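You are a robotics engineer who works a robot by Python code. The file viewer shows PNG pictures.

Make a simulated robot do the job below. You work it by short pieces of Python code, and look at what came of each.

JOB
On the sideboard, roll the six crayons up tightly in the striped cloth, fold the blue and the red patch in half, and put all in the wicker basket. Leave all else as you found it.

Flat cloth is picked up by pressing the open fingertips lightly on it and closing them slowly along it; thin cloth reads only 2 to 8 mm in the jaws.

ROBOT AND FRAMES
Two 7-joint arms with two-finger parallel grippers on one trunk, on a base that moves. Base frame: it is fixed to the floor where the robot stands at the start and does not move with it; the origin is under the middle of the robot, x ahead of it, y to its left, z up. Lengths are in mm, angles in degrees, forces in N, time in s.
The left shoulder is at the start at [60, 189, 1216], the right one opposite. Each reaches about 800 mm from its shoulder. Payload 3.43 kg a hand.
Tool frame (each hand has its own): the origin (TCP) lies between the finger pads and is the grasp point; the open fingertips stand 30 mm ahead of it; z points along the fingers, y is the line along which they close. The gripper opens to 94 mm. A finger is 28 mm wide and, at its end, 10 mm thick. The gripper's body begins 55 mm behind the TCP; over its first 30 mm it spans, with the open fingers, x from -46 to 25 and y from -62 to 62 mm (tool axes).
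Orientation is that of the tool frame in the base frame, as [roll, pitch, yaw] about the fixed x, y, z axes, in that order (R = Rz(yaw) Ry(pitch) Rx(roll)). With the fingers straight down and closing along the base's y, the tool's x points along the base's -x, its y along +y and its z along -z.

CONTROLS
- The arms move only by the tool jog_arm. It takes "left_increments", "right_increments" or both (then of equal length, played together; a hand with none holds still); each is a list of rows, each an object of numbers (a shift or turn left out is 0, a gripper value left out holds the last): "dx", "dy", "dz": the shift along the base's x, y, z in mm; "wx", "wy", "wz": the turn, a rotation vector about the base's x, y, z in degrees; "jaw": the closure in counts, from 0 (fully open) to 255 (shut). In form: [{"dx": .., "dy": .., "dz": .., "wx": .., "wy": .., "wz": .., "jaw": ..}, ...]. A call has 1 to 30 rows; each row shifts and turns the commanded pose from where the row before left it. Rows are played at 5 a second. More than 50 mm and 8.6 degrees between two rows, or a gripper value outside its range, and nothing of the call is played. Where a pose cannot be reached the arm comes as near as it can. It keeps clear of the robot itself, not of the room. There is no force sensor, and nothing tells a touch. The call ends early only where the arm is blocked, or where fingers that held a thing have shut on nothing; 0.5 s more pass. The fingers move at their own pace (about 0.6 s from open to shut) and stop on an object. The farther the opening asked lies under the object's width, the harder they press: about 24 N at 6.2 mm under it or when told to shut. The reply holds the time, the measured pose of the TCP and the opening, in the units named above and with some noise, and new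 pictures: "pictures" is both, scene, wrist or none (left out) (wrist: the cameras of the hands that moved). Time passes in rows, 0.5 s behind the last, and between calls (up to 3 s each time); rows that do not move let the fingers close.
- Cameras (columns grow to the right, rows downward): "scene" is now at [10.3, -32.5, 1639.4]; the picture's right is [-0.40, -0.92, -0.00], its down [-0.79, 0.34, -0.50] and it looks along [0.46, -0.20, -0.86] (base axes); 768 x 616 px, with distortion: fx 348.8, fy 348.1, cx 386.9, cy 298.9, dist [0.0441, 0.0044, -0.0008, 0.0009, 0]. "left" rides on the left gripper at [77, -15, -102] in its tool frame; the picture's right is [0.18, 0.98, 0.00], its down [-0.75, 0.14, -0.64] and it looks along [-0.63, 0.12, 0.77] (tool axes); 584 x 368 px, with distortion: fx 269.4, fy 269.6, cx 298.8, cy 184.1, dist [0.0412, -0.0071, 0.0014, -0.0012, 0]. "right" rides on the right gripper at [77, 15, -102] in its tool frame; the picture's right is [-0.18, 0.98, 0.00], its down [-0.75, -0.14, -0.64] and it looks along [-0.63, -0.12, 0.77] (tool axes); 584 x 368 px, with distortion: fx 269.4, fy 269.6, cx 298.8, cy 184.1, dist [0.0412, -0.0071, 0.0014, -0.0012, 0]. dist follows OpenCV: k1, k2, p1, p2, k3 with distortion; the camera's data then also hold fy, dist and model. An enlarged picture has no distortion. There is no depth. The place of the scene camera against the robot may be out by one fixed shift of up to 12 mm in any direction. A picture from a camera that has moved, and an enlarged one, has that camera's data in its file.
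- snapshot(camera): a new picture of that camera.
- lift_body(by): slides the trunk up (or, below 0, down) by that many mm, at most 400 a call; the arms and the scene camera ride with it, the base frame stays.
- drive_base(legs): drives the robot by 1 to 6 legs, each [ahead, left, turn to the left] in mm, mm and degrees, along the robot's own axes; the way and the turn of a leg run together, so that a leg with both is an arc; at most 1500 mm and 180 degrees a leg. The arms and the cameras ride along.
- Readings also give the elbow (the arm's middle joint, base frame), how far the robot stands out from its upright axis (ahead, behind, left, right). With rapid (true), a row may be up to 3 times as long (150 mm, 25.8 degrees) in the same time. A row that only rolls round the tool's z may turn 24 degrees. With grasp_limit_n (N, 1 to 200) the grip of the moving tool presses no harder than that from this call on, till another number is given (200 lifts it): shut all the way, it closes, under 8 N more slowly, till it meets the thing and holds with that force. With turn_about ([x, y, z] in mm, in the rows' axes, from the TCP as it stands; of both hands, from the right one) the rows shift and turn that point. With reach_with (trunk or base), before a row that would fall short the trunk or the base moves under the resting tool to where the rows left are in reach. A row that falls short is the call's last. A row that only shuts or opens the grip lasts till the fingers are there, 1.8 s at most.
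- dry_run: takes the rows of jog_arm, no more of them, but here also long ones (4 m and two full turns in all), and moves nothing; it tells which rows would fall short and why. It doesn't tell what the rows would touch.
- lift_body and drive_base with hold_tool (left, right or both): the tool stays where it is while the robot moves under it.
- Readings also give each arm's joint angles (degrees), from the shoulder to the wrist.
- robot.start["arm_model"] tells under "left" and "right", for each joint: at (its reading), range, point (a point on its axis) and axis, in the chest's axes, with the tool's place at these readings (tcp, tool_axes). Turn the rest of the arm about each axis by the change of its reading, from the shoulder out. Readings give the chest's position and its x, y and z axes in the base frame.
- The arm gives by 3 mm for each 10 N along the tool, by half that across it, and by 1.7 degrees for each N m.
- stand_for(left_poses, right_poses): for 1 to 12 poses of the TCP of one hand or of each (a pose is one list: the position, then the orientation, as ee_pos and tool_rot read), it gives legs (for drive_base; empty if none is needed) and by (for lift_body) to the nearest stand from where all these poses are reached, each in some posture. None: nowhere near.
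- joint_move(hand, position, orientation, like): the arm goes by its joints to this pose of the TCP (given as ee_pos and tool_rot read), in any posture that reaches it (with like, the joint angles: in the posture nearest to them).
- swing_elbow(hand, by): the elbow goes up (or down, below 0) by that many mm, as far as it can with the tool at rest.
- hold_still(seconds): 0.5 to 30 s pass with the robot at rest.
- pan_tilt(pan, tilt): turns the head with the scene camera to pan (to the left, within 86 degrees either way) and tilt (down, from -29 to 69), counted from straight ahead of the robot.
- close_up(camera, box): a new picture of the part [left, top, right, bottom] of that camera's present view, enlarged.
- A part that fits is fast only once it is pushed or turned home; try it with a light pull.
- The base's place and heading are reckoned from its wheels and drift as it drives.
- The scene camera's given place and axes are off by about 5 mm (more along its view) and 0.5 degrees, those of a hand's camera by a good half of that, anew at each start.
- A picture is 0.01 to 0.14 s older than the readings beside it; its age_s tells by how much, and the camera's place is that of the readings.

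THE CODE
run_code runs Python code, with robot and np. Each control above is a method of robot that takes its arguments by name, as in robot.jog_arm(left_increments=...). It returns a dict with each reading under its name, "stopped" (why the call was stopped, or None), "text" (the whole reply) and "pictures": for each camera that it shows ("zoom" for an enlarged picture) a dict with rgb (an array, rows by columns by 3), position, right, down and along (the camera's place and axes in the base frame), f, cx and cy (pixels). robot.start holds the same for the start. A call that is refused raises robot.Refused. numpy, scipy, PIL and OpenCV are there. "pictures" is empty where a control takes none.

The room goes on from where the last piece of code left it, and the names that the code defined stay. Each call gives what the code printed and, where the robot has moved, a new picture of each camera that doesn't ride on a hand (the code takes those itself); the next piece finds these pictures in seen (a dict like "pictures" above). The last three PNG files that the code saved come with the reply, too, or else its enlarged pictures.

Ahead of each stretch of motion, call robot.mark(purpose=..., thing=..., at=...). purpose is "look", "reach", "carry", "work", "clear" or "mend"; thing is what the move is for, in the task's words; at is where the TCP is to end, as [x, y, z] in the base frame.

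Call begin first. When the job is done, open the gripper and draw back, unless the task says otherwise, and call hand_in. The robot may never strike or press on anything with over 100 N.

Request:
begin()

```text
The code runs in /workdir/runs/start0.
t: 0.0
left_ee_pos: [409.7, -71.1, 1062.2]
left_tool_rot: [-179.8, -0.1, -179.5]
left_opening: 94.1
left_joint angles: [-36.4, 36.6, 3.6, 96.9, 0.4, 42.8, 36.6]
left_elbow: [240.0, 56.1, 1443.0]
right_ee_pos: [175.5, -529.3, 1034.1]
right_tool_rot: [-179.9, 0.0, -179.7]
right_opening: 94.1
right_joint angles: [71.3, 15.0, 33.0, 99.6, -0.1, 32.2, -71.5]
right_elbow: [118.0, -361.1, 1449.9]
trunk travel left (down, up): [-788.0, 202.0]
robot x, y, heading: [-0.7, 1.4, -0.0]
stands out: [460.0, 230.0, 280.0, 590.0]
chest position: [1.1, -2.2, 1215.9]
chest axes: [[1.0, 0.0, -0.0009], [0.0, 1.0, 0.0018], [0.0009, -0.0018, 1.0]]
head pan, tilt: [-23.3, 59.6]
at 0 s; pictures: scene
```

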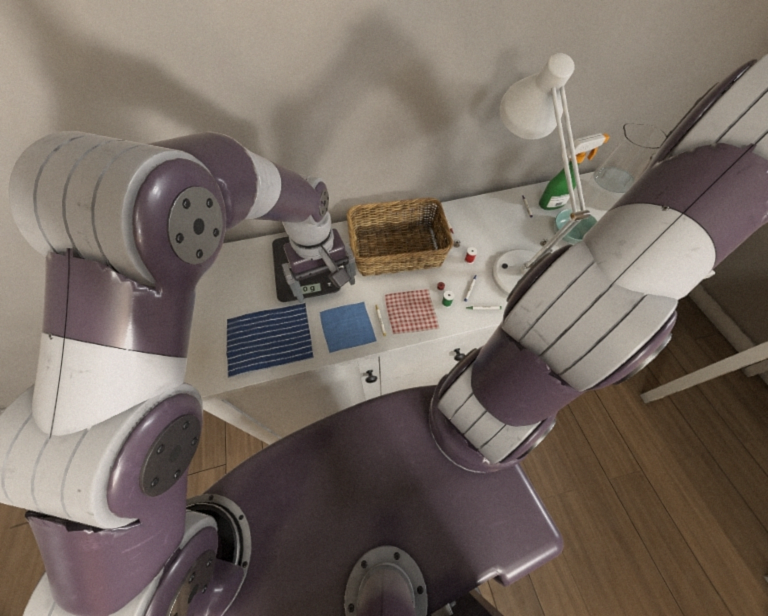

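```python
print(robot.start.keys())
print(robot.start['arm_model'])
s=robot.start['pictures']['scene']
print({k:v for k,v in s.items() if k!='rgb'})
r=robot.close_up(camera='scene', box=[200,170,520,420])
print({k:v for k,v in r['pictures']['zoom'].items() if k!='rgb'})
r=robot.close_up(camera='scene', box=[400,170,640,360])
```

```text
dict_keys(['stopped', 'text', 't', 'left_ee_pos', 'left_tool_rot', 'left_opening', 'left_joint angles', 'left_elbow', 'right_ee_pos', 'right_tool_rot', 'right_opening', 'right_joint angles', 'right_elbow', 'trunk travel left (down, up)', 'robot x, y, heading', 'stands out', 'chest position', 'chest axes', 'head pan, tilt', 'pictures', 'arm_model'])
{'left': {'at': [-36.36, 36.58, 3.63, 96.86, 0.4, 42.76, 36.56], 'range': [[-129.0, 129.0], [-18.0, 155.0], [-26.0, 95.0], [2.0, 147.0], [-164.0, 164.0], [-115.0, 55.0], [-172.0, 172.0]], 'point': [[59.0, 190.8, -99.9], [58.9, 191.0, 0.1], [135.0, 135.1, 127.8], [238.8, 58.8, 226.8], [306.7, 8.7, 187.2], [407.7, -65.8, 52.8], [407.7, -66.3, -17.2]], 'axis': [[-0.0009, 0.0018, 1.0], [0.5929, 0.8053, -0.0009], [0.5929, 0.8053, -0.0009], [0.5929, 0.8053, -0.0009], [-0.5491, 0.4051, 0.7311], [0.5888, 0.8083, -0.0057], [-0.0004, 0.0073, 1.0]], 'slides': [False, False, False, False, False, False, False], 'tcp': [407.8, -67.3, -152.2], 'tool_axes': [[-1.0, -0.0086, -0.0003], [-0.0086, 0.9999, -0.0073], [0.0004, -0.0073, -1.0]]}, 'right': {'at': [71.29, 15.0, 32.96, 99.62, -0.07, 32.17, -71.48], 'range': [[-129.0, 129.0], [-18.0, 155.0], [-26.0, 95.0], [2.0, 147.0], [-164.0, 164.0], [-115.0, 55.0], [-172.0, 172.0]], 'point': [[59.0, -186.9, -99.2], [58.9, -186.7, 0.8], [72.0, -225.3, 154.2], [117.2, -358.9, 235.0], [141.5, -430.6, 180.7], [173.3, -524.3, 25.6], [173.4, -524.7, -44.3]], 'axis': [[0.0009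, -0.0018, -1.0], [0.9471, 0.3208, 0.0003], [0.9471, 0.3208, 0.0003], [0.9471, 0.3208, 0.0003], [0.1727, -0.5092, -0.8431], [0.9468, 0.3219, -0.0004], [0.0016, -0.0061, -1.0]], 'slides': [False, False, False, False, False, False, False], 'tcp': [173.6, -525.5, -179.3], 'tool_axes': [[-1.0, -0.0046, -0.0016], [-0.0045, 1.0, -0.0061], [0.0016, -0.0061, -1.0]]}}
{'position': array([  10.3,  -32.5, 1639.4]), 'right': array([-0.3956, -0.9184, -0.0013]), 'down': array([-0.7928,  0.3422, -0.5043]), 'along': array([ 0.4636, -0.1985, -0.8635]), 'f': 348.8, 'cx': 386.9, 'cy': 298.9, 'fy': 348.1, 'dist': array([ 0.0441,  0.0044, -0.0008,  0.0009,  0.    ]), 'model': 'radial', 'age_s': 0.115}
{'position': array([  10.3,  -32.5, 1639.4]), 'right': array([-0.3956, -0.9184, -0.0013]), 'down': array([-0.7928,  0.3422, -0.5043]), 'along': array([ 0.4636, -0.1985, -0.8635]), 'f': 845.2, 'cx': 447.7, 'cy': 316.2, 'age_s': 0.115}
at 0 s; pictures: 002_zoom.png, 003_zoom.png
```

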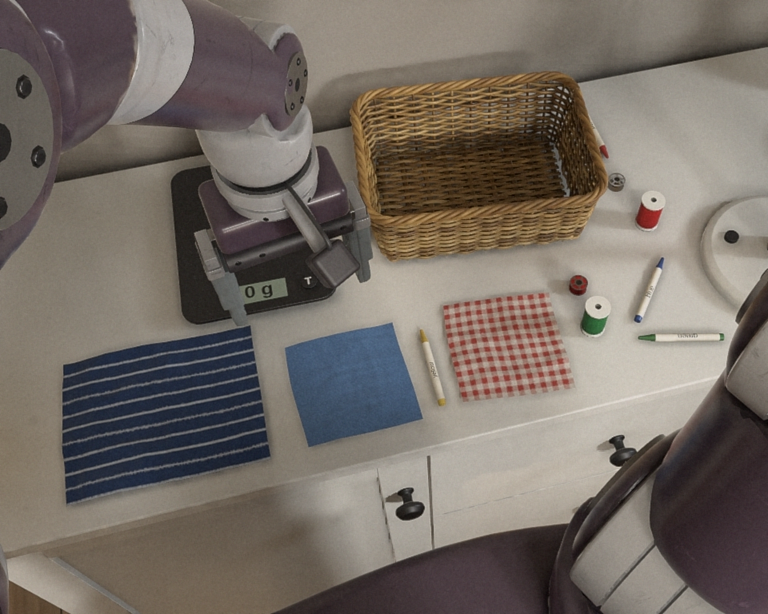

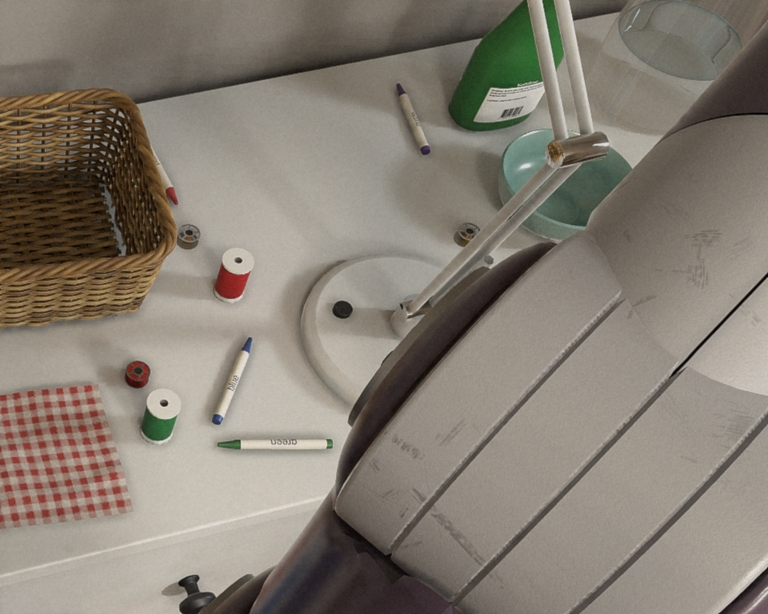

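```python
from PIL import Image
import cv2
def save(p,name,scale=1):
    im=Image.fromarray(p['rgb'])
    if scale!=1: im=im.resize((int(im.width*scale),int(im.height*scale)),Image.LANCZOS)
    im.save(name)
def info(p): return {k:(np.round(v,4).tolist() if isinstance(v,np.ndarray) else v) for k,v in p.items() if k!='rgb'}
S0=robot.start['pictures']['scene']
L0=robot.snapshot(camera='left')['pictures']['left']
R0=robot.snapshot(camera='right')['pictures']['right']
save(L0,'L0.png',2); save(R0,'R0.png',2)
print(info(L0)); print(info(R0))
```

```text
{'position': [332.7, -86.2, 1164.8], 'right': [-0.1917, 0.9815, -0.0035], 'down': [0.7539, 0.1496, 0.6398], 'along': [0.6285, 0.12, -0.7686], 'f': 269.4, 'cx': 298.8, 'cy': 184.1, 'fy': 269.6, 'dist': [0.0412, -0.0071, 0.0014, -0.0012, 0.0], 'model': 'radial', 'age_s': 0.123}
{'position': [98.0, -514.6, 1135.7], 'right': [0.1805, 0.9835, -0.0029], 'down': [0.7546, -0.1366, 0.6417], 'along': [0.6307, -0.1181, -0.7669], 'f': 269.4, 'cx': 298.8, 'cy': 184.1, 'fy': 269.6, 'dist': [0.0412, -0.0071, 0.0014, -0.0012, 0.0], 'model': 'radial', 'age_s': 0.103}
at 0 s; pictures: L0.png, R0.png
```

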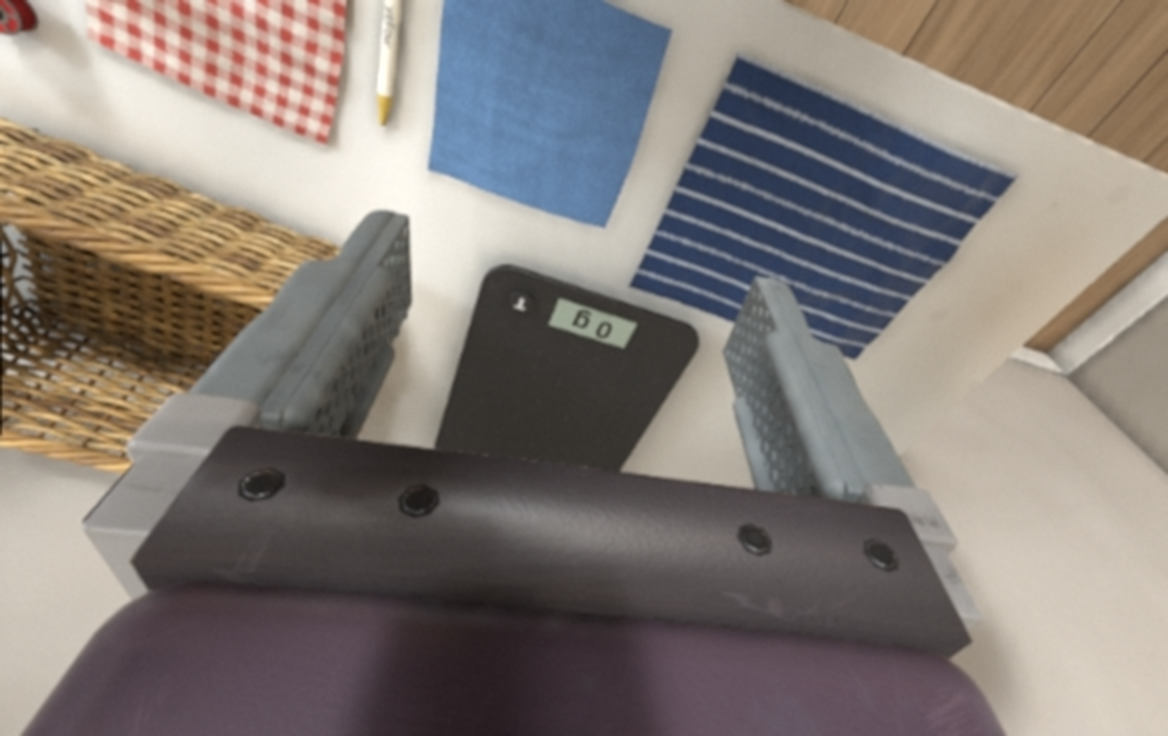

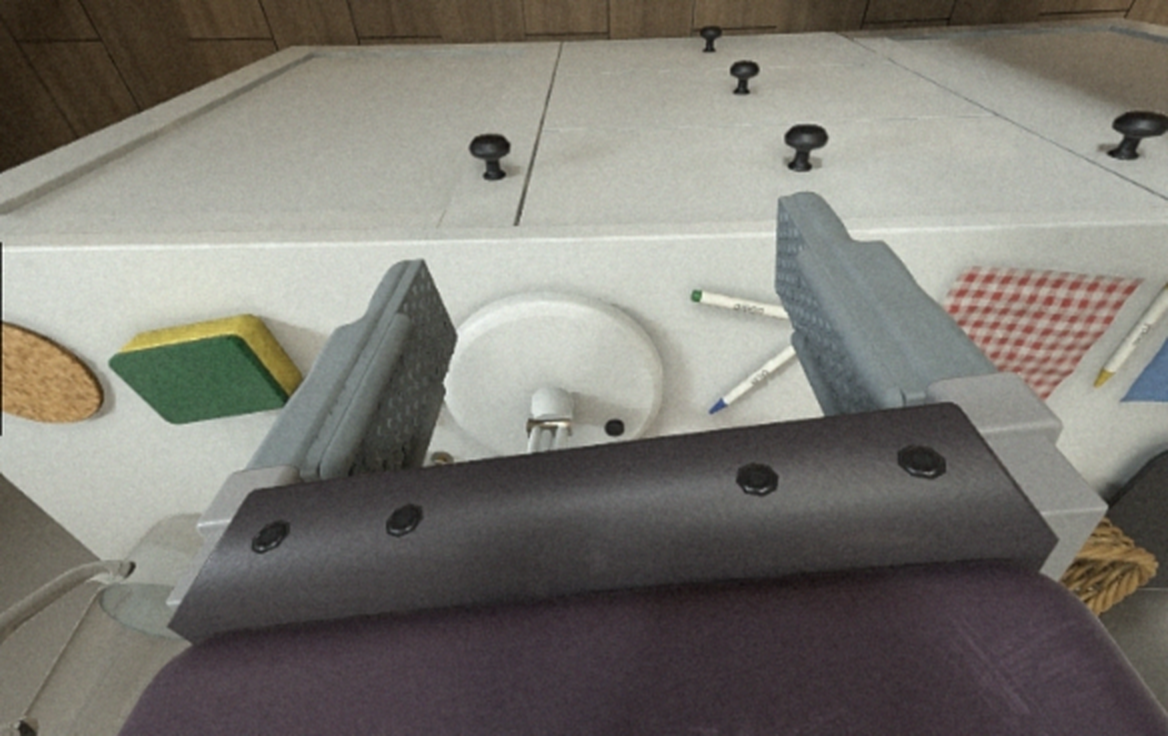

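```python
def ray(p,u,v):
    f=p['f']; fy=p.get('fy',f)
    if 'dist' in p and p['dist'] is not None:
        K=np.array([[f,0,p['cx']],[0,fy,p['cy']],[0,0,1.]])
        xy=cv2.undistortPoints(np.array([[[u,v]]],float),K,np.array(p['dist'],float))[0,0]
    else: xy=np.array([(u-p['cx'])/f,(v-p['cy'])/fy])
    d=np.array(p['along'])+xy[0]*np.array(p['right'])+xy[1]*np.array(p['down'])
    return np.array(p['position'],float),d/np.linalg.norm(d)
def onz(p,u,v,z):
    o,d=ray(p,u,v); return o+d*(z-o[2])/d[2]
def proj(p,X):
    X=np.atleast_2d(np.array(X,float))-np.array(p['position'])
    c=np.stack([X@np.array(p['right']),X@np.array(p['down']),X@np.array(p['along'])],1)
    f=p['f']; fy=p.get('fy',f)
    K=np.array([[f,0,p['cx']],[0,fy,p['cy']],[0,0,1.]])
    dist=np.array(p['dist'],float) if p.get('dist') is not None else np.zeros(5)
    return cv2.projectPoints(c,np.zeros(3),np.zeros(3),K,dist)[0][:,0]
def tri(obs):
    A=np.zeros((3,3));b=np.zeros(3);rs=[]
    for p,u,v in obs:
        o,d=ray(p,u,v);M=np.eye(3)-np.outer(d,d);A+=M;b+=M@o;rs.append((o,M))
    X=np.linalg.solve(A,b)
    return X,[float(np.linalg.norm(M@(X-o))) for o,M in rs]
Z1=robot.close_up(camera='scene', box=[200,170,520,420])['pictures']['zoom']
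np.set_printoptions(precision=1,suppress=True)
for n,a,b in [('str_nr',(270,457),(738,58)),('str_nl',(66,503),(1015,179)),('str_fr',(251,325),(631,286)),('str_fl',(63,365),(856,358)),('blue_nl',(309,446),(671,30)),('blue_fl',(285,347),(604,227)),('blue_fr',(392,323),(429,170)),('red_fl',(442,304),(328,143)),('ytip',(420,328),(384,125))]:
    print(n,tri([(Z1,*a),(L0,b[0]/2-.25,b[1]/2-.25)]))
for n,a,b in [('red_nl',(461,401),(1142,280)),('red_nr',(574,387),(973,266)),('bluetip',(662,257),(709,412)),('greenend',(724,337),(692,295)),('ytip',(420,328),(1095,386))]:
    print(n,tri([(Z1,*a),(R0,b[0]/2-.25,b[1]/2-.25)]))
r=robot.close_up(camera='scene', box=[480,100,700,280])
r=robot.close_up(camera='scene', box=[170,200,400,400])
```

```text
str_nr (array([384.5,  12.5, 781.6]), [2.047577495855586, 2.04757749585556])
str_nl (array([417.7, 222.2, 788.5]), [0.43556691198840014, 0.4355669119882038])
str_fr (array([565.8, -13.2, 759.8]), [0.9360608564930555, 0.9360608564930845])
str_fl (array([585.4, 197.2, 783.7]), [1.2720583114909125, 1.2720583114908637])
blue_nl (array([378. , -31.3, 785.3]), [3.45776236785291, 3.4577623678528617])
blue_fl (array([526.6, -43.5, 745.2]), [2.3098591163801685, 2.309859116380122])
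blue_fr (array([ 474.7, -166. ,  812.1]), [5.236200699650654, 5.236200699650605])
red_fl (array([ 461.7, -219.8,  835.5]), [3.0579364289032145, 3.057936428903256])
ytip (array([ 447.4, -188.6,  827.7]), [4.196725049979981, 4.196725049980026])
red_nl (array([ 351.7, -193.9,  813.2]), [0.12576521981944289, 0.12576521981946281])
red_nr (array([ 314.9, -309.4,  821.7]), [0.5737256015141796, 0.5737256015142083])
bluetip (array([ 424.3, -482.9,  817.1]), [1.8432565832365186, 1.8432565832366354])
greenend (array([ 302.8, -488.6,  823.6]), [0.6006339450350267, 0.6006339450350772])
ytip (array([ 450.3, -187. ,  813.5]), [1.506073852386469, 1.5060738523865451])
at 0 s; pictures: 006_zoom.png, 007_zoom.png, 008_zoom.png
```

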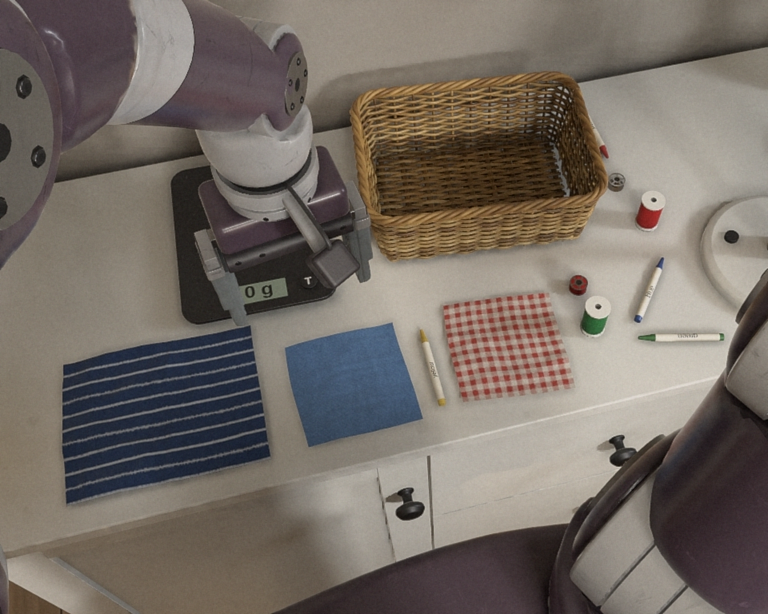

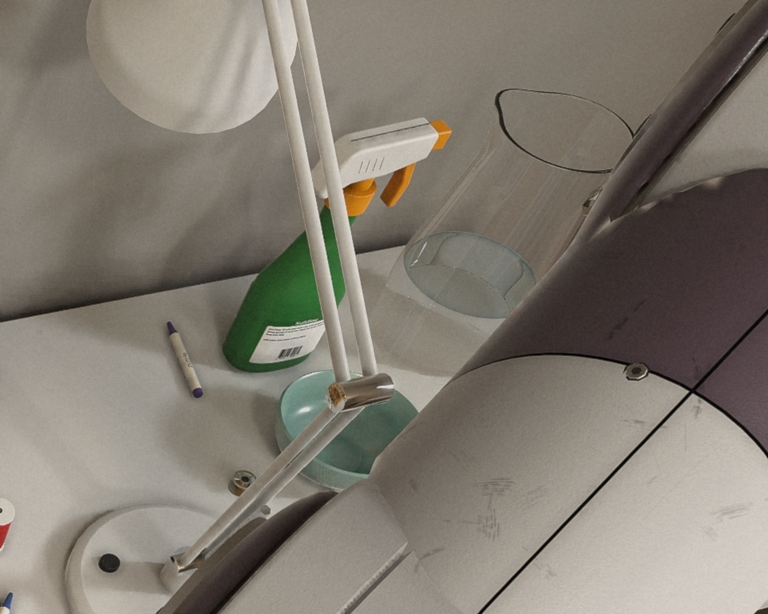

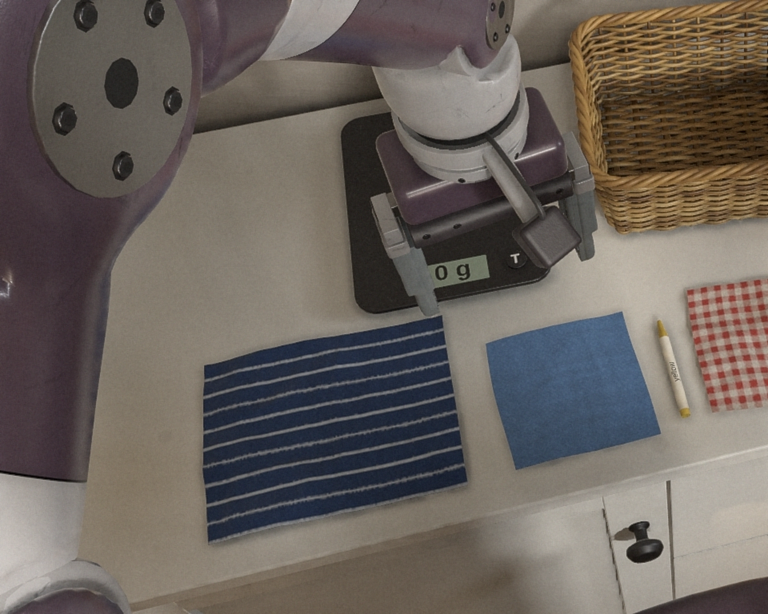

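```python
def topview(p,z,x0,x1,y0,y1,s=1.0,grid=50,name=None):
    # image: up = +x, right = -y ; s px per mm
    xs=np.arange(x1,x0,-1/s); ys=np.arange(y1,y0,-1/s)
    X,Y=np.meshgrid(xs,ys,indexing='ij')
    P=np.stack([X.ravel(),Y.ravel(),np.full(X.size,z)],1)-np.array(p['position'])
    c=np.stack([P@np.array(p['right']),P@np.array(p['down']),P@np.array(p['along'])],1)
    a=c[:,0]/c[:,2]; b=c[:,1]/c[:,2]
    if p.get('dist') is not None:
        k1,k2,p1,p2,k3=p['dist']; r2=a*a+b*b; k=1+k1*r2+k2*r2*r2+k3*r2**3
        a,b=a*k+2*p1*a*b+p2*(r2+2*a*a), b*k+p1*(r2+2*b*b)+2*p2*a*b
        bad=(r2>3)|(c[:,2]<=0)
    else: bad=c[:,2]<=0
    u=(a*p['f']+p['cx']); v=(b*p.get('fy',p['f'])+p['cy']); u[bad]=-10
    im=cv2.remap(p['rgb'],u.reshape(X.shape).astype(np.float32),v.reshape(X.shape).astype(np.float32),cv2.INTER_CUBIC)
    im=np.ascontiguousarray(im)
    if grid:
        ov=im.copy()
        for x in range(int(np.ceil(x0/grid))*grid,int(x1)+1,grid):
            r=int(round((x1-x)*s)); cv2.line(ov,(0,r),(im.shape[1],r),(255,255,0),1)
        for y in range(int(np.ceil(y0/grid))*grid,int(y1)+1,grid):
            r=int(round((y1-y)*s)); cv2.line(ov,(r,0),(r,im.shape[0]),(255,255,0),1)
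        im=cv2.addWeighted(ov,0.3,im,0.7,0)
        for x in range(int(np.ceil(x0/grid))*grid,int(x1)+1,grid):
            cv2.putText(im,str(x),(2,int((x1-x)*s)-2),0,0.38,(255,0,0),1)
        for y in range(int(np.ceil(y0/grid))*grid,int(y1)+1,grid):
            cv2.putText(im,str(y),(int((y1-y)*s)+2,11),0,0.38,(255,0,0),1)
    if name: Image.fromarray(im).save(name)
    return im
print(tri([(L0,384/2,125/2),(R0,1095/2,386/2)]))
topview(S0,815,200,850,-1100,450,0.9,name='top.png')
topview(L0,815,200,850,-500,450,1.0,name='topL.png')
topview(R0,815,200,850,-1100,-100,1.0,name='topR.png');
```

```text
(array([ 449.1, -192.1,  818.8]), [4.692259648772812, 4.692259648773009])
at 0 s; pictures: top.png, topL.png, topR.png
```

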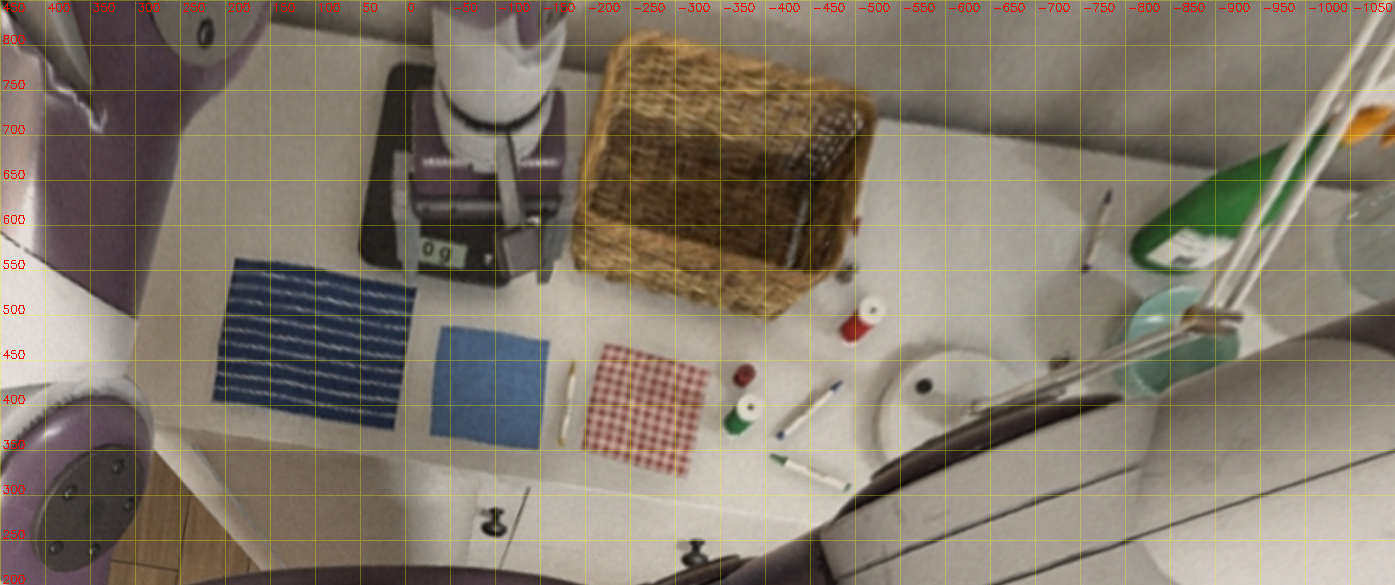

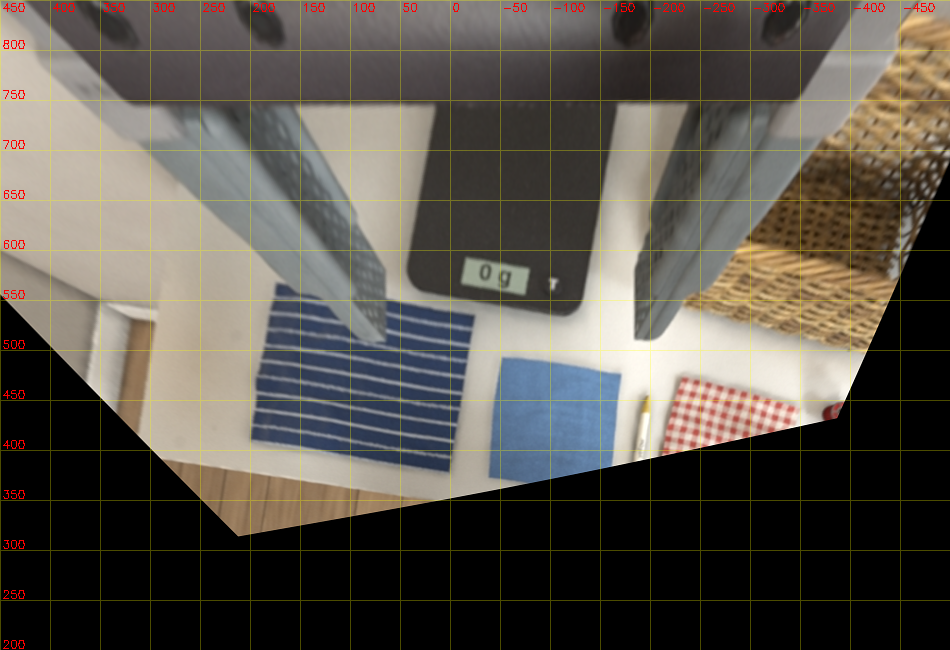

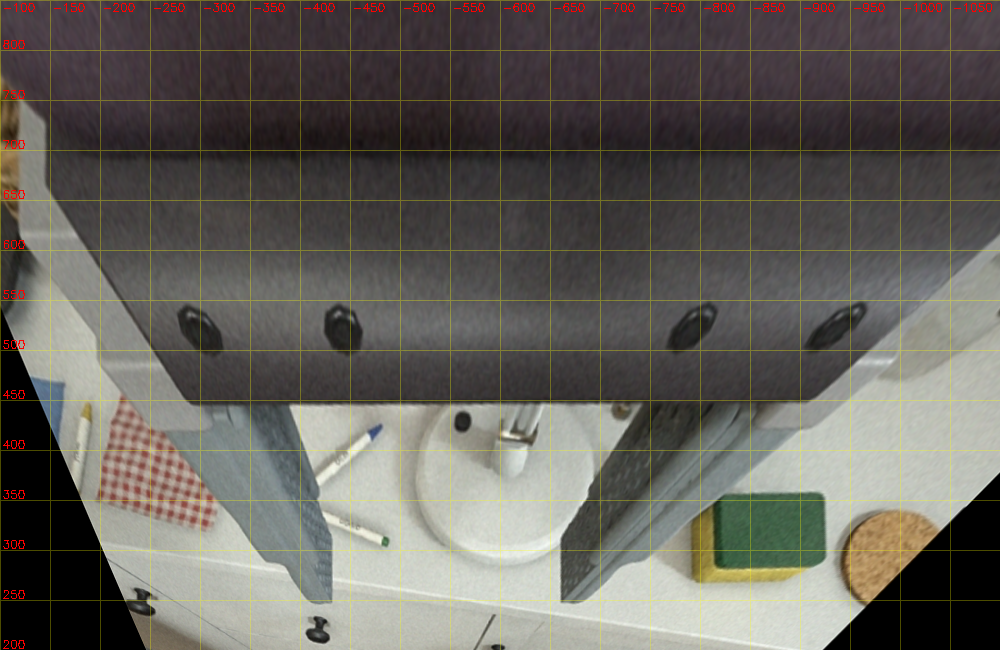

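```python
r=robot.close_up(camera='scene', box=[500,185,628,288])
r=robot.close_up(camera='scene', box=[390,180,518,283])
r=robot.close_up(camera='scene', box=[300,170,428,273])
```

```text
at 0 s; pictures: 009_zoom.png, 010_zoom.png, 011_zoom.png
```

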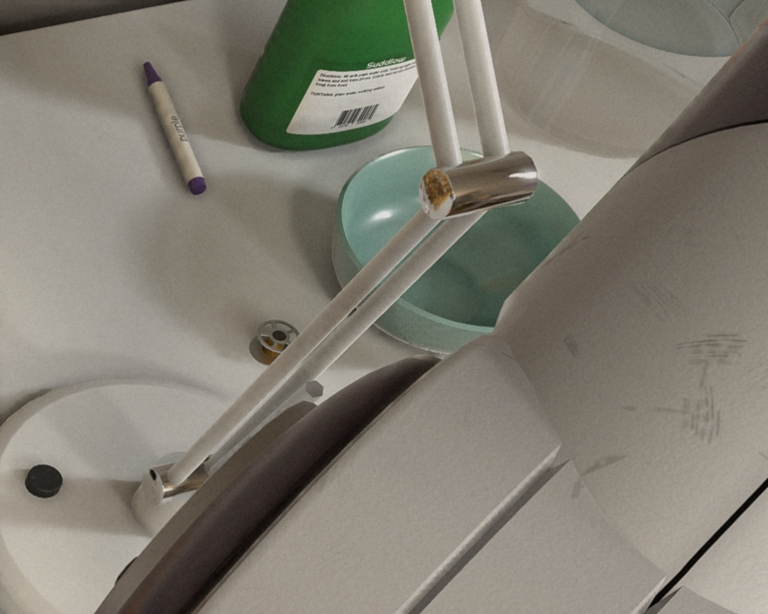

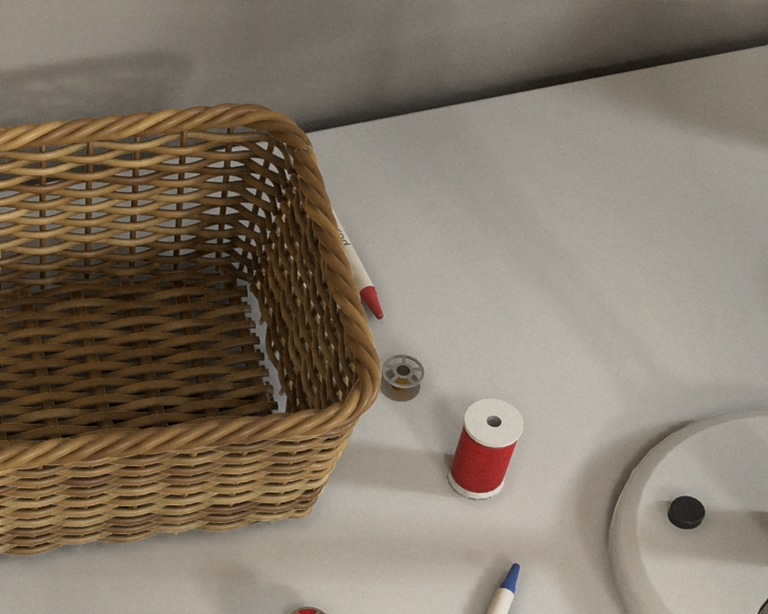

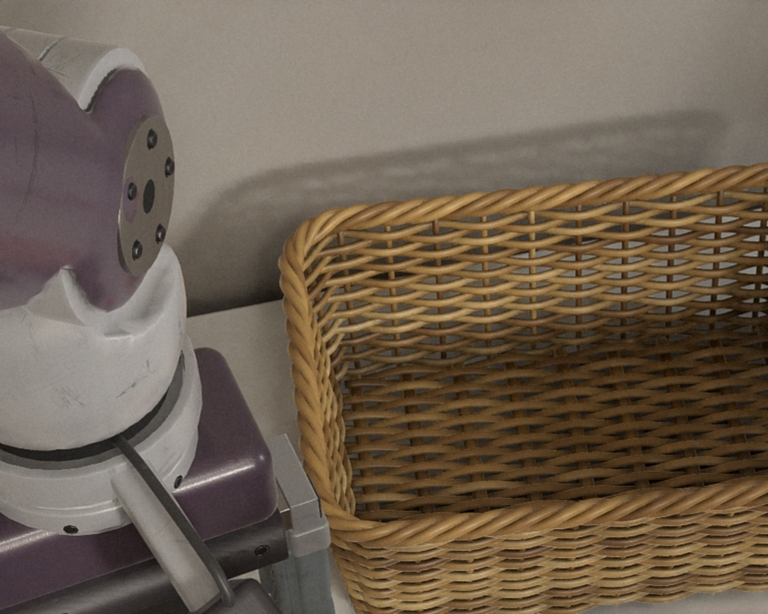

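```python
import time, os
print(os.cpu_count())
ZL1=robot.close_up(camera='left', box=[300,15,520,190])['pictures']['zoom']
ZL2=robot.close_up(camera='left', box=[140,0,350,125])['pictures']['zoom']
ZR1=robot.close_up(camera='right', box=[320,115,440,215])['pictures']['zoom']
```

```text
2
at 0 s; pictures: 012_zoom.png, 013_zoom.png, 014_zoom.png
```

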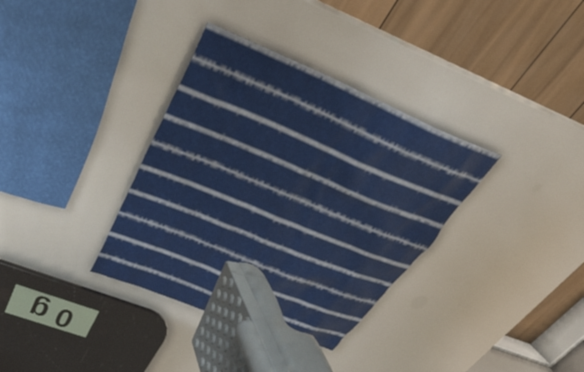

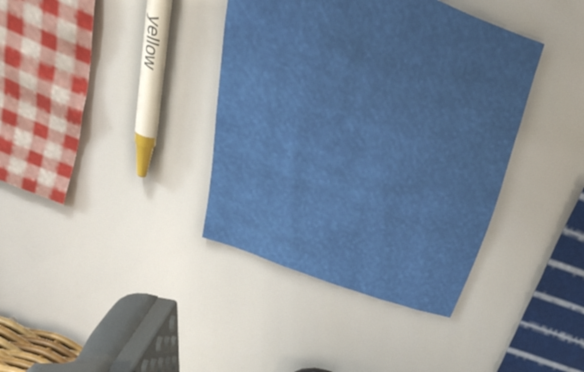

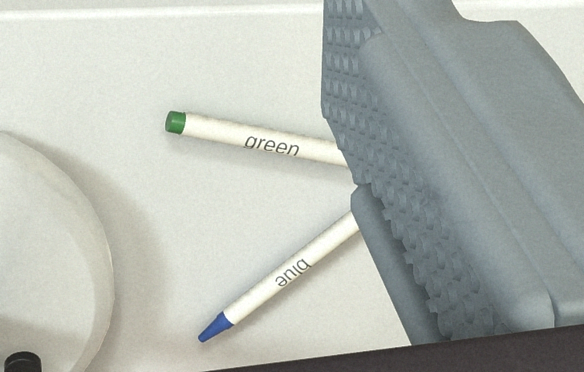

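```python
print(info(ZL2)); print(info(ZR1)); print(ZL2['rgb'].shape)
topview(ZL2,820,350,520,-260,-20,5,grid=10,name='a.png')
topview(ZR1,820,270,450,-540,-380,5,grid=10,name='b.png')
topview(ZL1,817,350,590,-50,240,4,grid=20,name='c.png');
```

```text
{'position': [332.7, -86.2, 1164.8], 'right': [-0.1917, 0.9815, -0.0035], 'down': [0.7539, 0.1496, 0.6398], 'along': [0.6285, 0.12, -0.7686], 'f': 758.5, 'cx': 440.0, 'cy': 514.5, 'age_s': 0.123}
{'position': [98.0, -514.6, 1135.7], 'right': [0.1805, 0.9835, -0.0029], 'down': [0.7546, -0.1366, 0.6417], 'along': [0.6307, -0.1181, -0.7669], 'f': 1004.7, 'cx': -8.6, 'cy': 256.9, 'age_s': 0.103}
(372, 584, 3)
at 0 s; pictures: a.png, b.png, c.png
```

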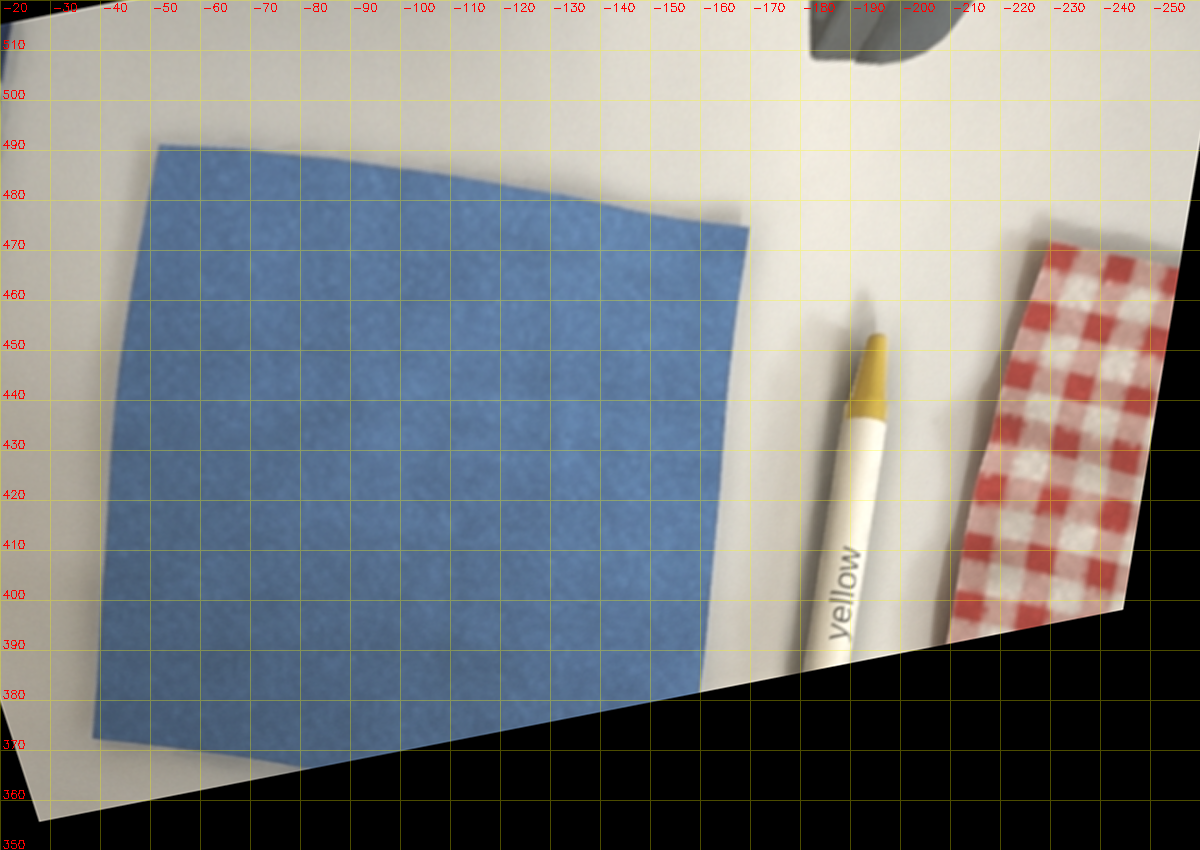

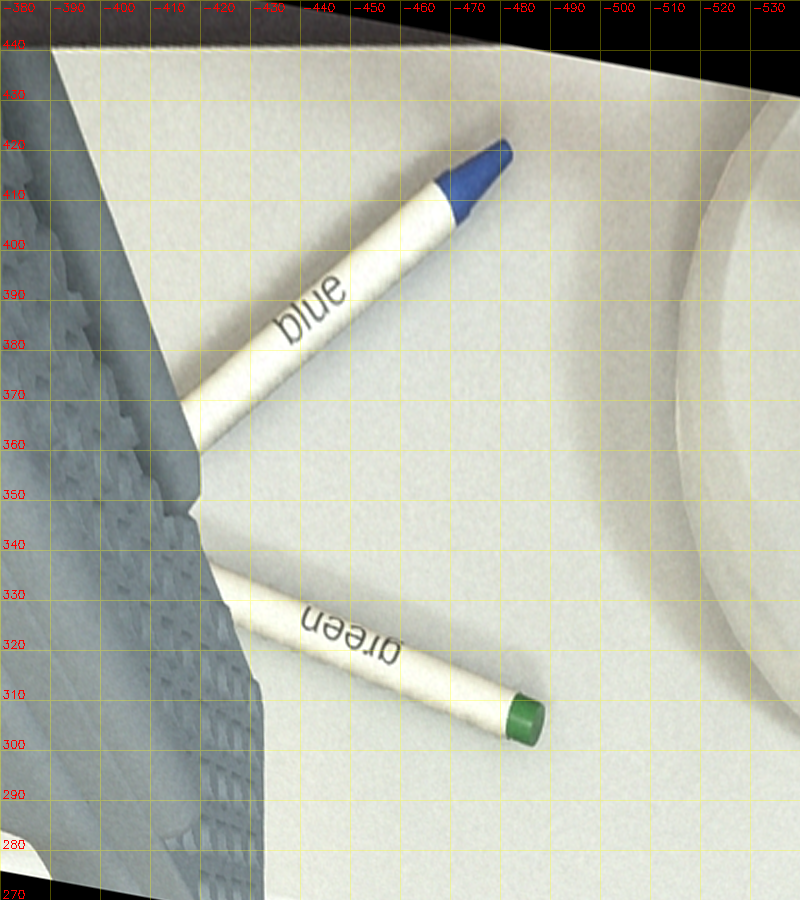

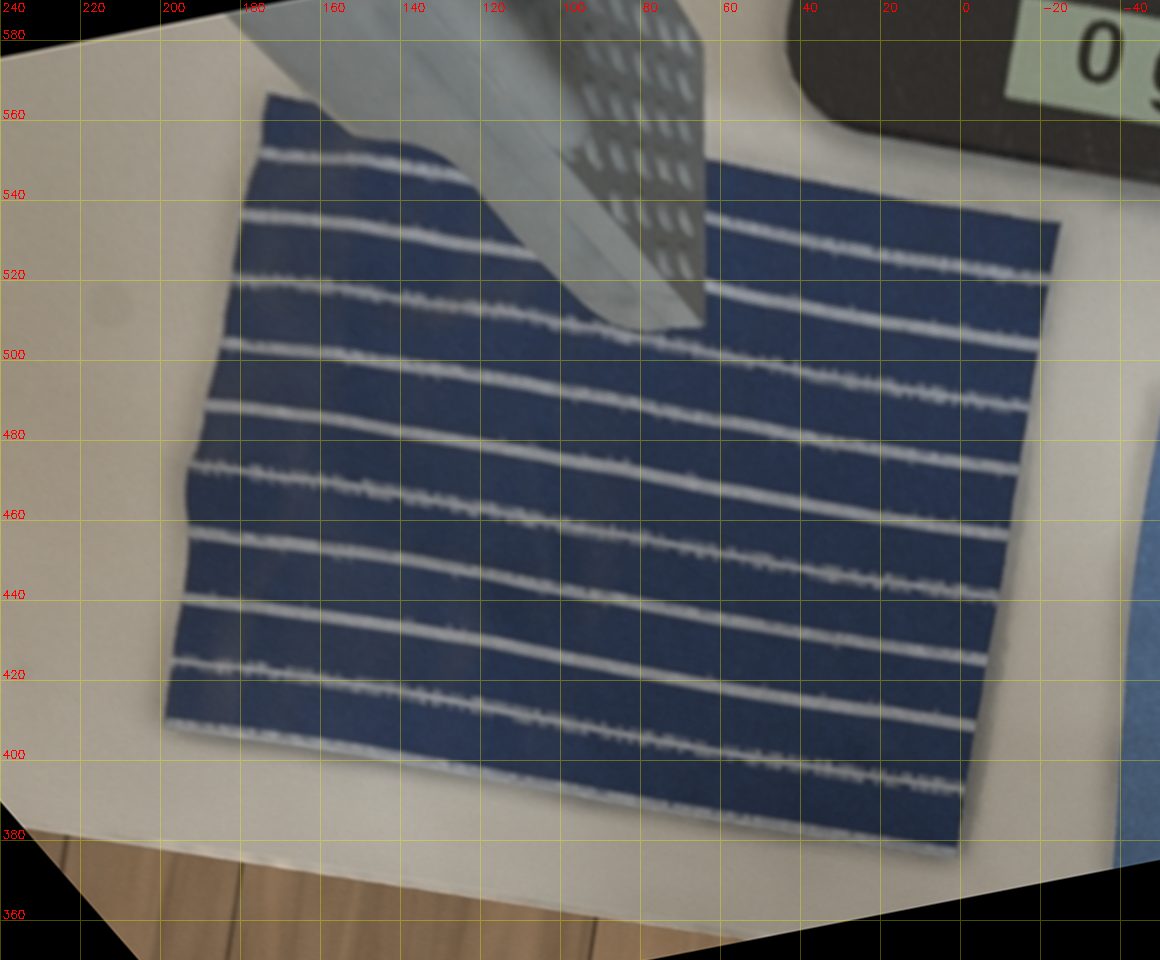

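```python
a=topview(ZL2,818,350,510,-180,-30,5,grid=0).astype(float)
g=cv2.GaussianBlur(a.sum(2),(0,0),6)
m=np.median(g[200:600,200:600])
e=np.clip((g-m)/m*600+128,0,255).astype(np.uint8)
b=topview(ZL1,817,360,580,-40,220,3.64,grid=0).astype(float)
bb=b.sum(2); bb=cv2.erode(bb,np.ones((25,1))); g=cv2.GaussianBlur(bb,(0,0),3); m=np.median(g[300:600,200:700])
e2=np.clip((g-m)/m*500+128,0,255).astype(np.uint8)
h=min(e.shape[0],e2.shape[0])
Image.fromarray(np.hstack([e[:h],e2[:h]])).save('a.png')
ZS=robot.close_up(camera='scene', box=[420,30,720,330])['pictures']['zoom']
save(ZS,'b.png',1.5)
ZR2=robot.close_up(camera='right', box=[200,130,350,240])['pictures']['zoom']
save(ZR2,'c.png',1.5)
print(info(ZS),ZS['rgb'].shape,info(ZR2),ZR2['rgb'].shape)
```

```text
{'position': [10.3, -32.5, 1639.4], 'right': [-0.3956, -0.9184, -0.0013], 'down': [-0.7928, 0.3422, -0.5043], 'along': [0.4636, -0.1985, -0.8635], 'f': 731.0, 'cx': 15.6, 'cy': 548.9, 'age_s': 0.115} (614, 768, 3) {'position': [98.0, -514.6, 1135.7], 'right': [0.1805, 0.9835, -0.0029], 'down': [0.7546, -0.1366, 0.6417], 'along': [0.6307, -0.1181, -0.7669], 'f': 914.4, 'cx': 371.7, 'cy': 183.0, 'age_s': 0.103} (372, 584, 3)
at 0 s; pictures: a.png, b.png, c.png
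```

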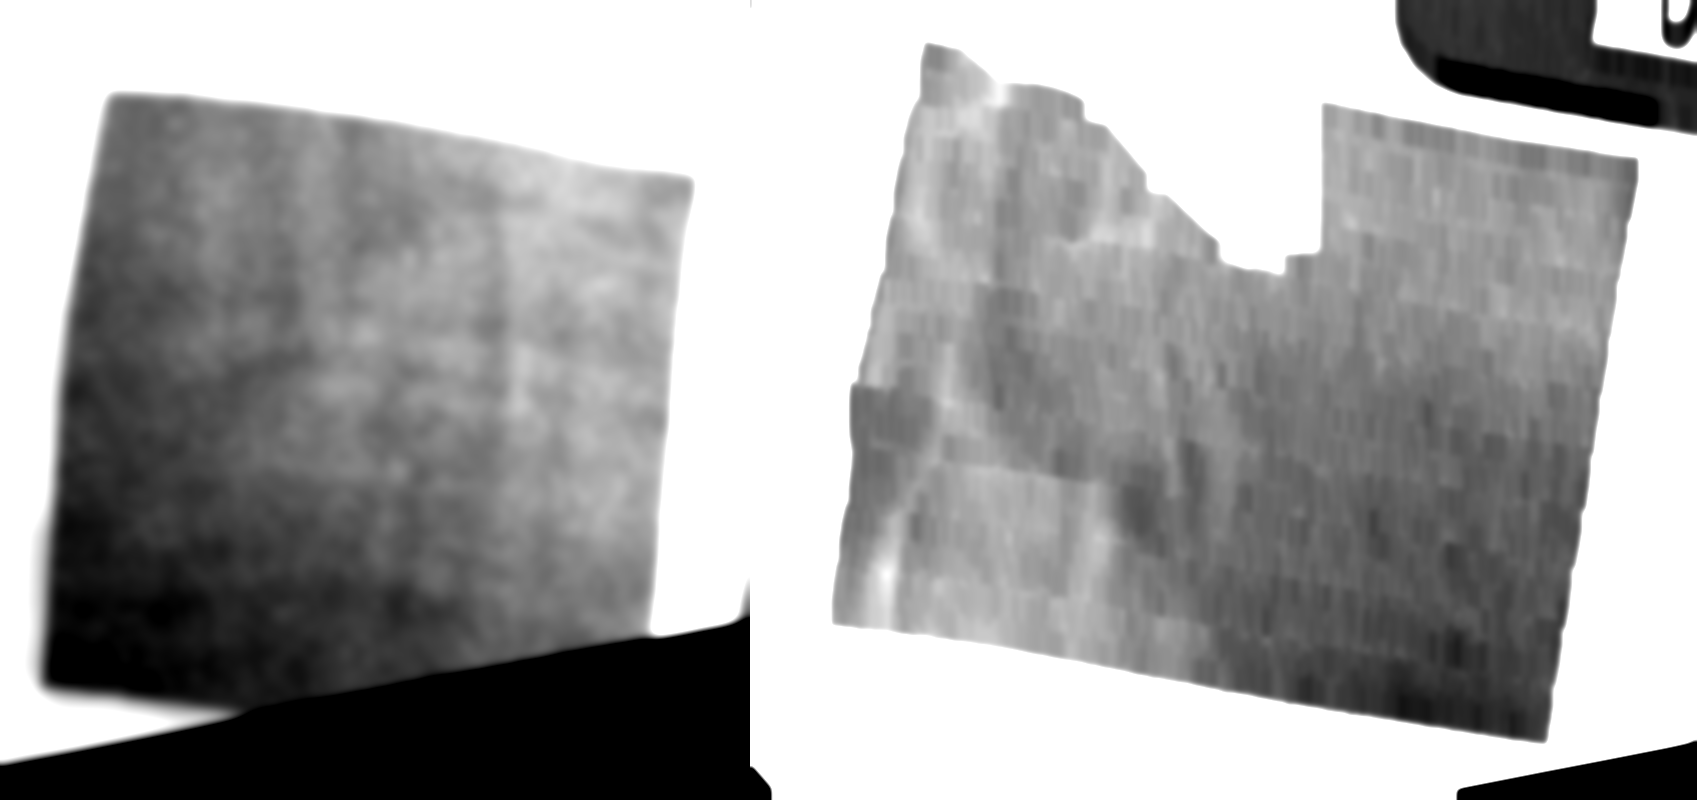

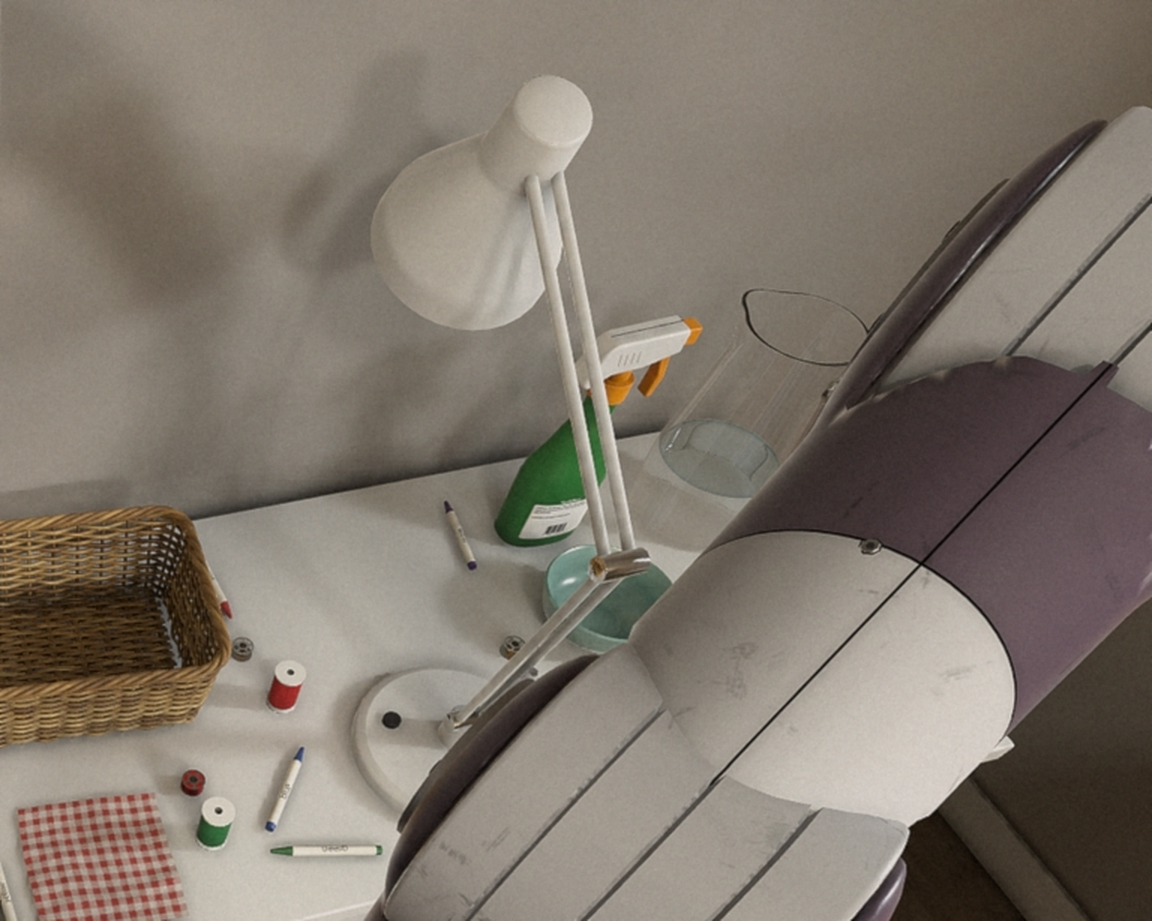

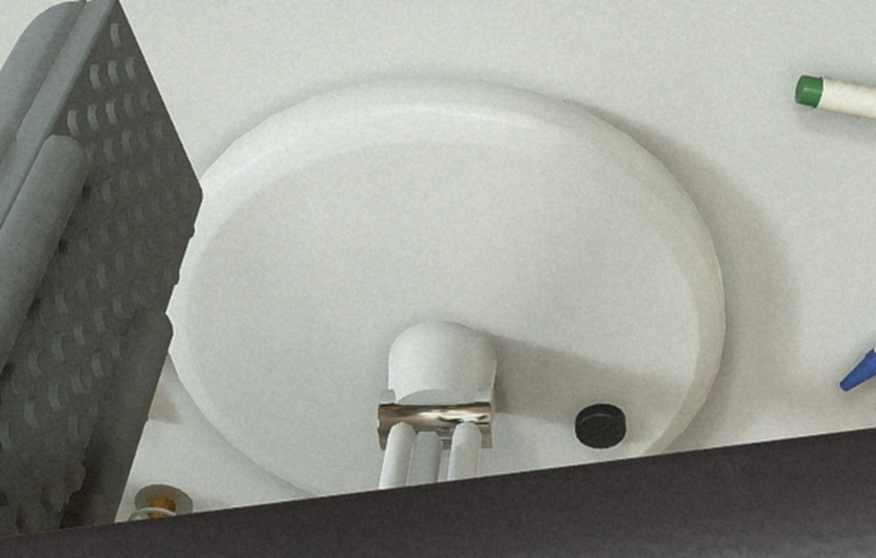

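```python
k=1/1.5
hinge,_=tri([(ZS,455*k,718*k),(ZR2,380*k,420*k)]);print('hinge?',hinge,_)
hinge,_=tri([(ZS,452*k,719*k),(ZR2,492*k,422*k)]);print('hinge left end',hinge,_)
print('btn',tri([(ZS,391*k,718*k),(ZR2,600*k,428*k)]))
hl=hinge; hr=onz(ZR2,380*k,422*k,hl[2]); print(hl,hr,np.degrees(np.arctan2(*(hl-hr)[[1,0]]))-90)
hc=(hl+hr)/2
for yaw in (-15,-9,-3):
    n=np.array([-np.sin(np.radians(yaw)),np.cos(np.radians(yaw)),0])
    out=[]
    for nm,(u,v) in dict(elbow=(620,564),neck=(547,182),cap=(553,110),shade=(467,238)).items():
        o,d=ray(ZS,u*k,v*k); t=((hc-o)@n)/(d@n); out.append((nm,o+t*d,round(t)))
    print(yaw,out)
print(onz(ZR2,160*k,405*k,818), onz(ZR2,162*k,498*k,816))
from scipy.spatial.transform import Rotation as Rot
AM=robot.start['arm_model']
def fk(hand,q,chest,axes):
    m=AM[hand]; T=np.eye(4); pts=[]
    for i in range(7):
        p=np.array(m['point'][i]); a=np.array(m['axis'][i]); a=a/np.linalg.norm(a)
        pts.append(T[:3,:3]@p+T[:3,3])
        R=Rot.from_rotvec(a*np.radians(q[i]-m['at'][i])).as_matrix()
        Ti=np.eye(4);Ti[:3,:3]=R;Ti[:3,3]=p-R@p; T=T@Ti
    tcp=T[:3,:3]@np.array(m['tcp'])+T[:3,3]; Rt=T[:3,:3]@np.array(m['tool_axes']).T
    A=np.array(axes).T
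    return np.array(pts)@A.T+np.array(chest), A@tcp+np.array(chest), A@Rt
st=robot.start
print(fk('right',st['right_joint angles'],st['chest position'],st['chest axes']))
```

```text
hinge? [ 394.1 -624.7  830.6] [3.9092280324701516, 3.9092280324701636]
hinge left end [ 370.3 -585.7  869.4] [3.395606856556172, 3.395606856556116]
btn (array([ 408.3, -559.9,  838.8]), [2.0576295679965355, 2.057629567996335])
[ 370.3 -585.7  869.4] [ 360.9 -613.9  869.4] -18.548321010516858
-15 [('elbow', array([ 321. , -587.9, 1108.4]), 829), ('neck', array([ 555.6, -650.7, 1219.1]), 925), ('cap', array([ 579.8, -657.2, 1252.1]), 930), ('shade', array([ 625.2, -669.4, 1136.1]), 1018)]
-9 [('elbow', array([ 324. , -593.2, 1103.3]), 837), ('neck', array([ 534.2, -626.5, 1235.6]), 889), ('cap', array([ 554.8, -629.8, 1269.1]), 889), ('shade', array([ 592.8, -635.8, 1162.7]), 965)]
-3 [('elbow', array([ 326.5, -597.8, 1098.9]), 844), ('neck', array([ 517.7, -607.8, 1248.3]), 861), ('cap', array([ 535.6, -608.7, 1282.2]), 858), ('shade', array([ 568.3, -610.4, 1182.7]), 924)]
[ 391.  -702.1  818. ] [ 437.1 -719.5  816. ]
(array([[  60. , -188.9, 1116.3],
       [  60. , -188.9, 1216.3],
       [  73.2, -227.8, 1369.6],
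       [ 118.5, -361.6, 1450. ],
       [ 142.7, -433.2, 1395.6],
       [ 174.4, -526.5, 1240.2],
       [ 174.4, -526.8, 1170.3]]), array([ 174.4, -527.2, 1035.3]), array([[-1., -0.,  0.],
       [-0.,  1., -0.],
       [-0., -0., -1.]]))
at 0 s; pictures: none, as the robot has not moved
```

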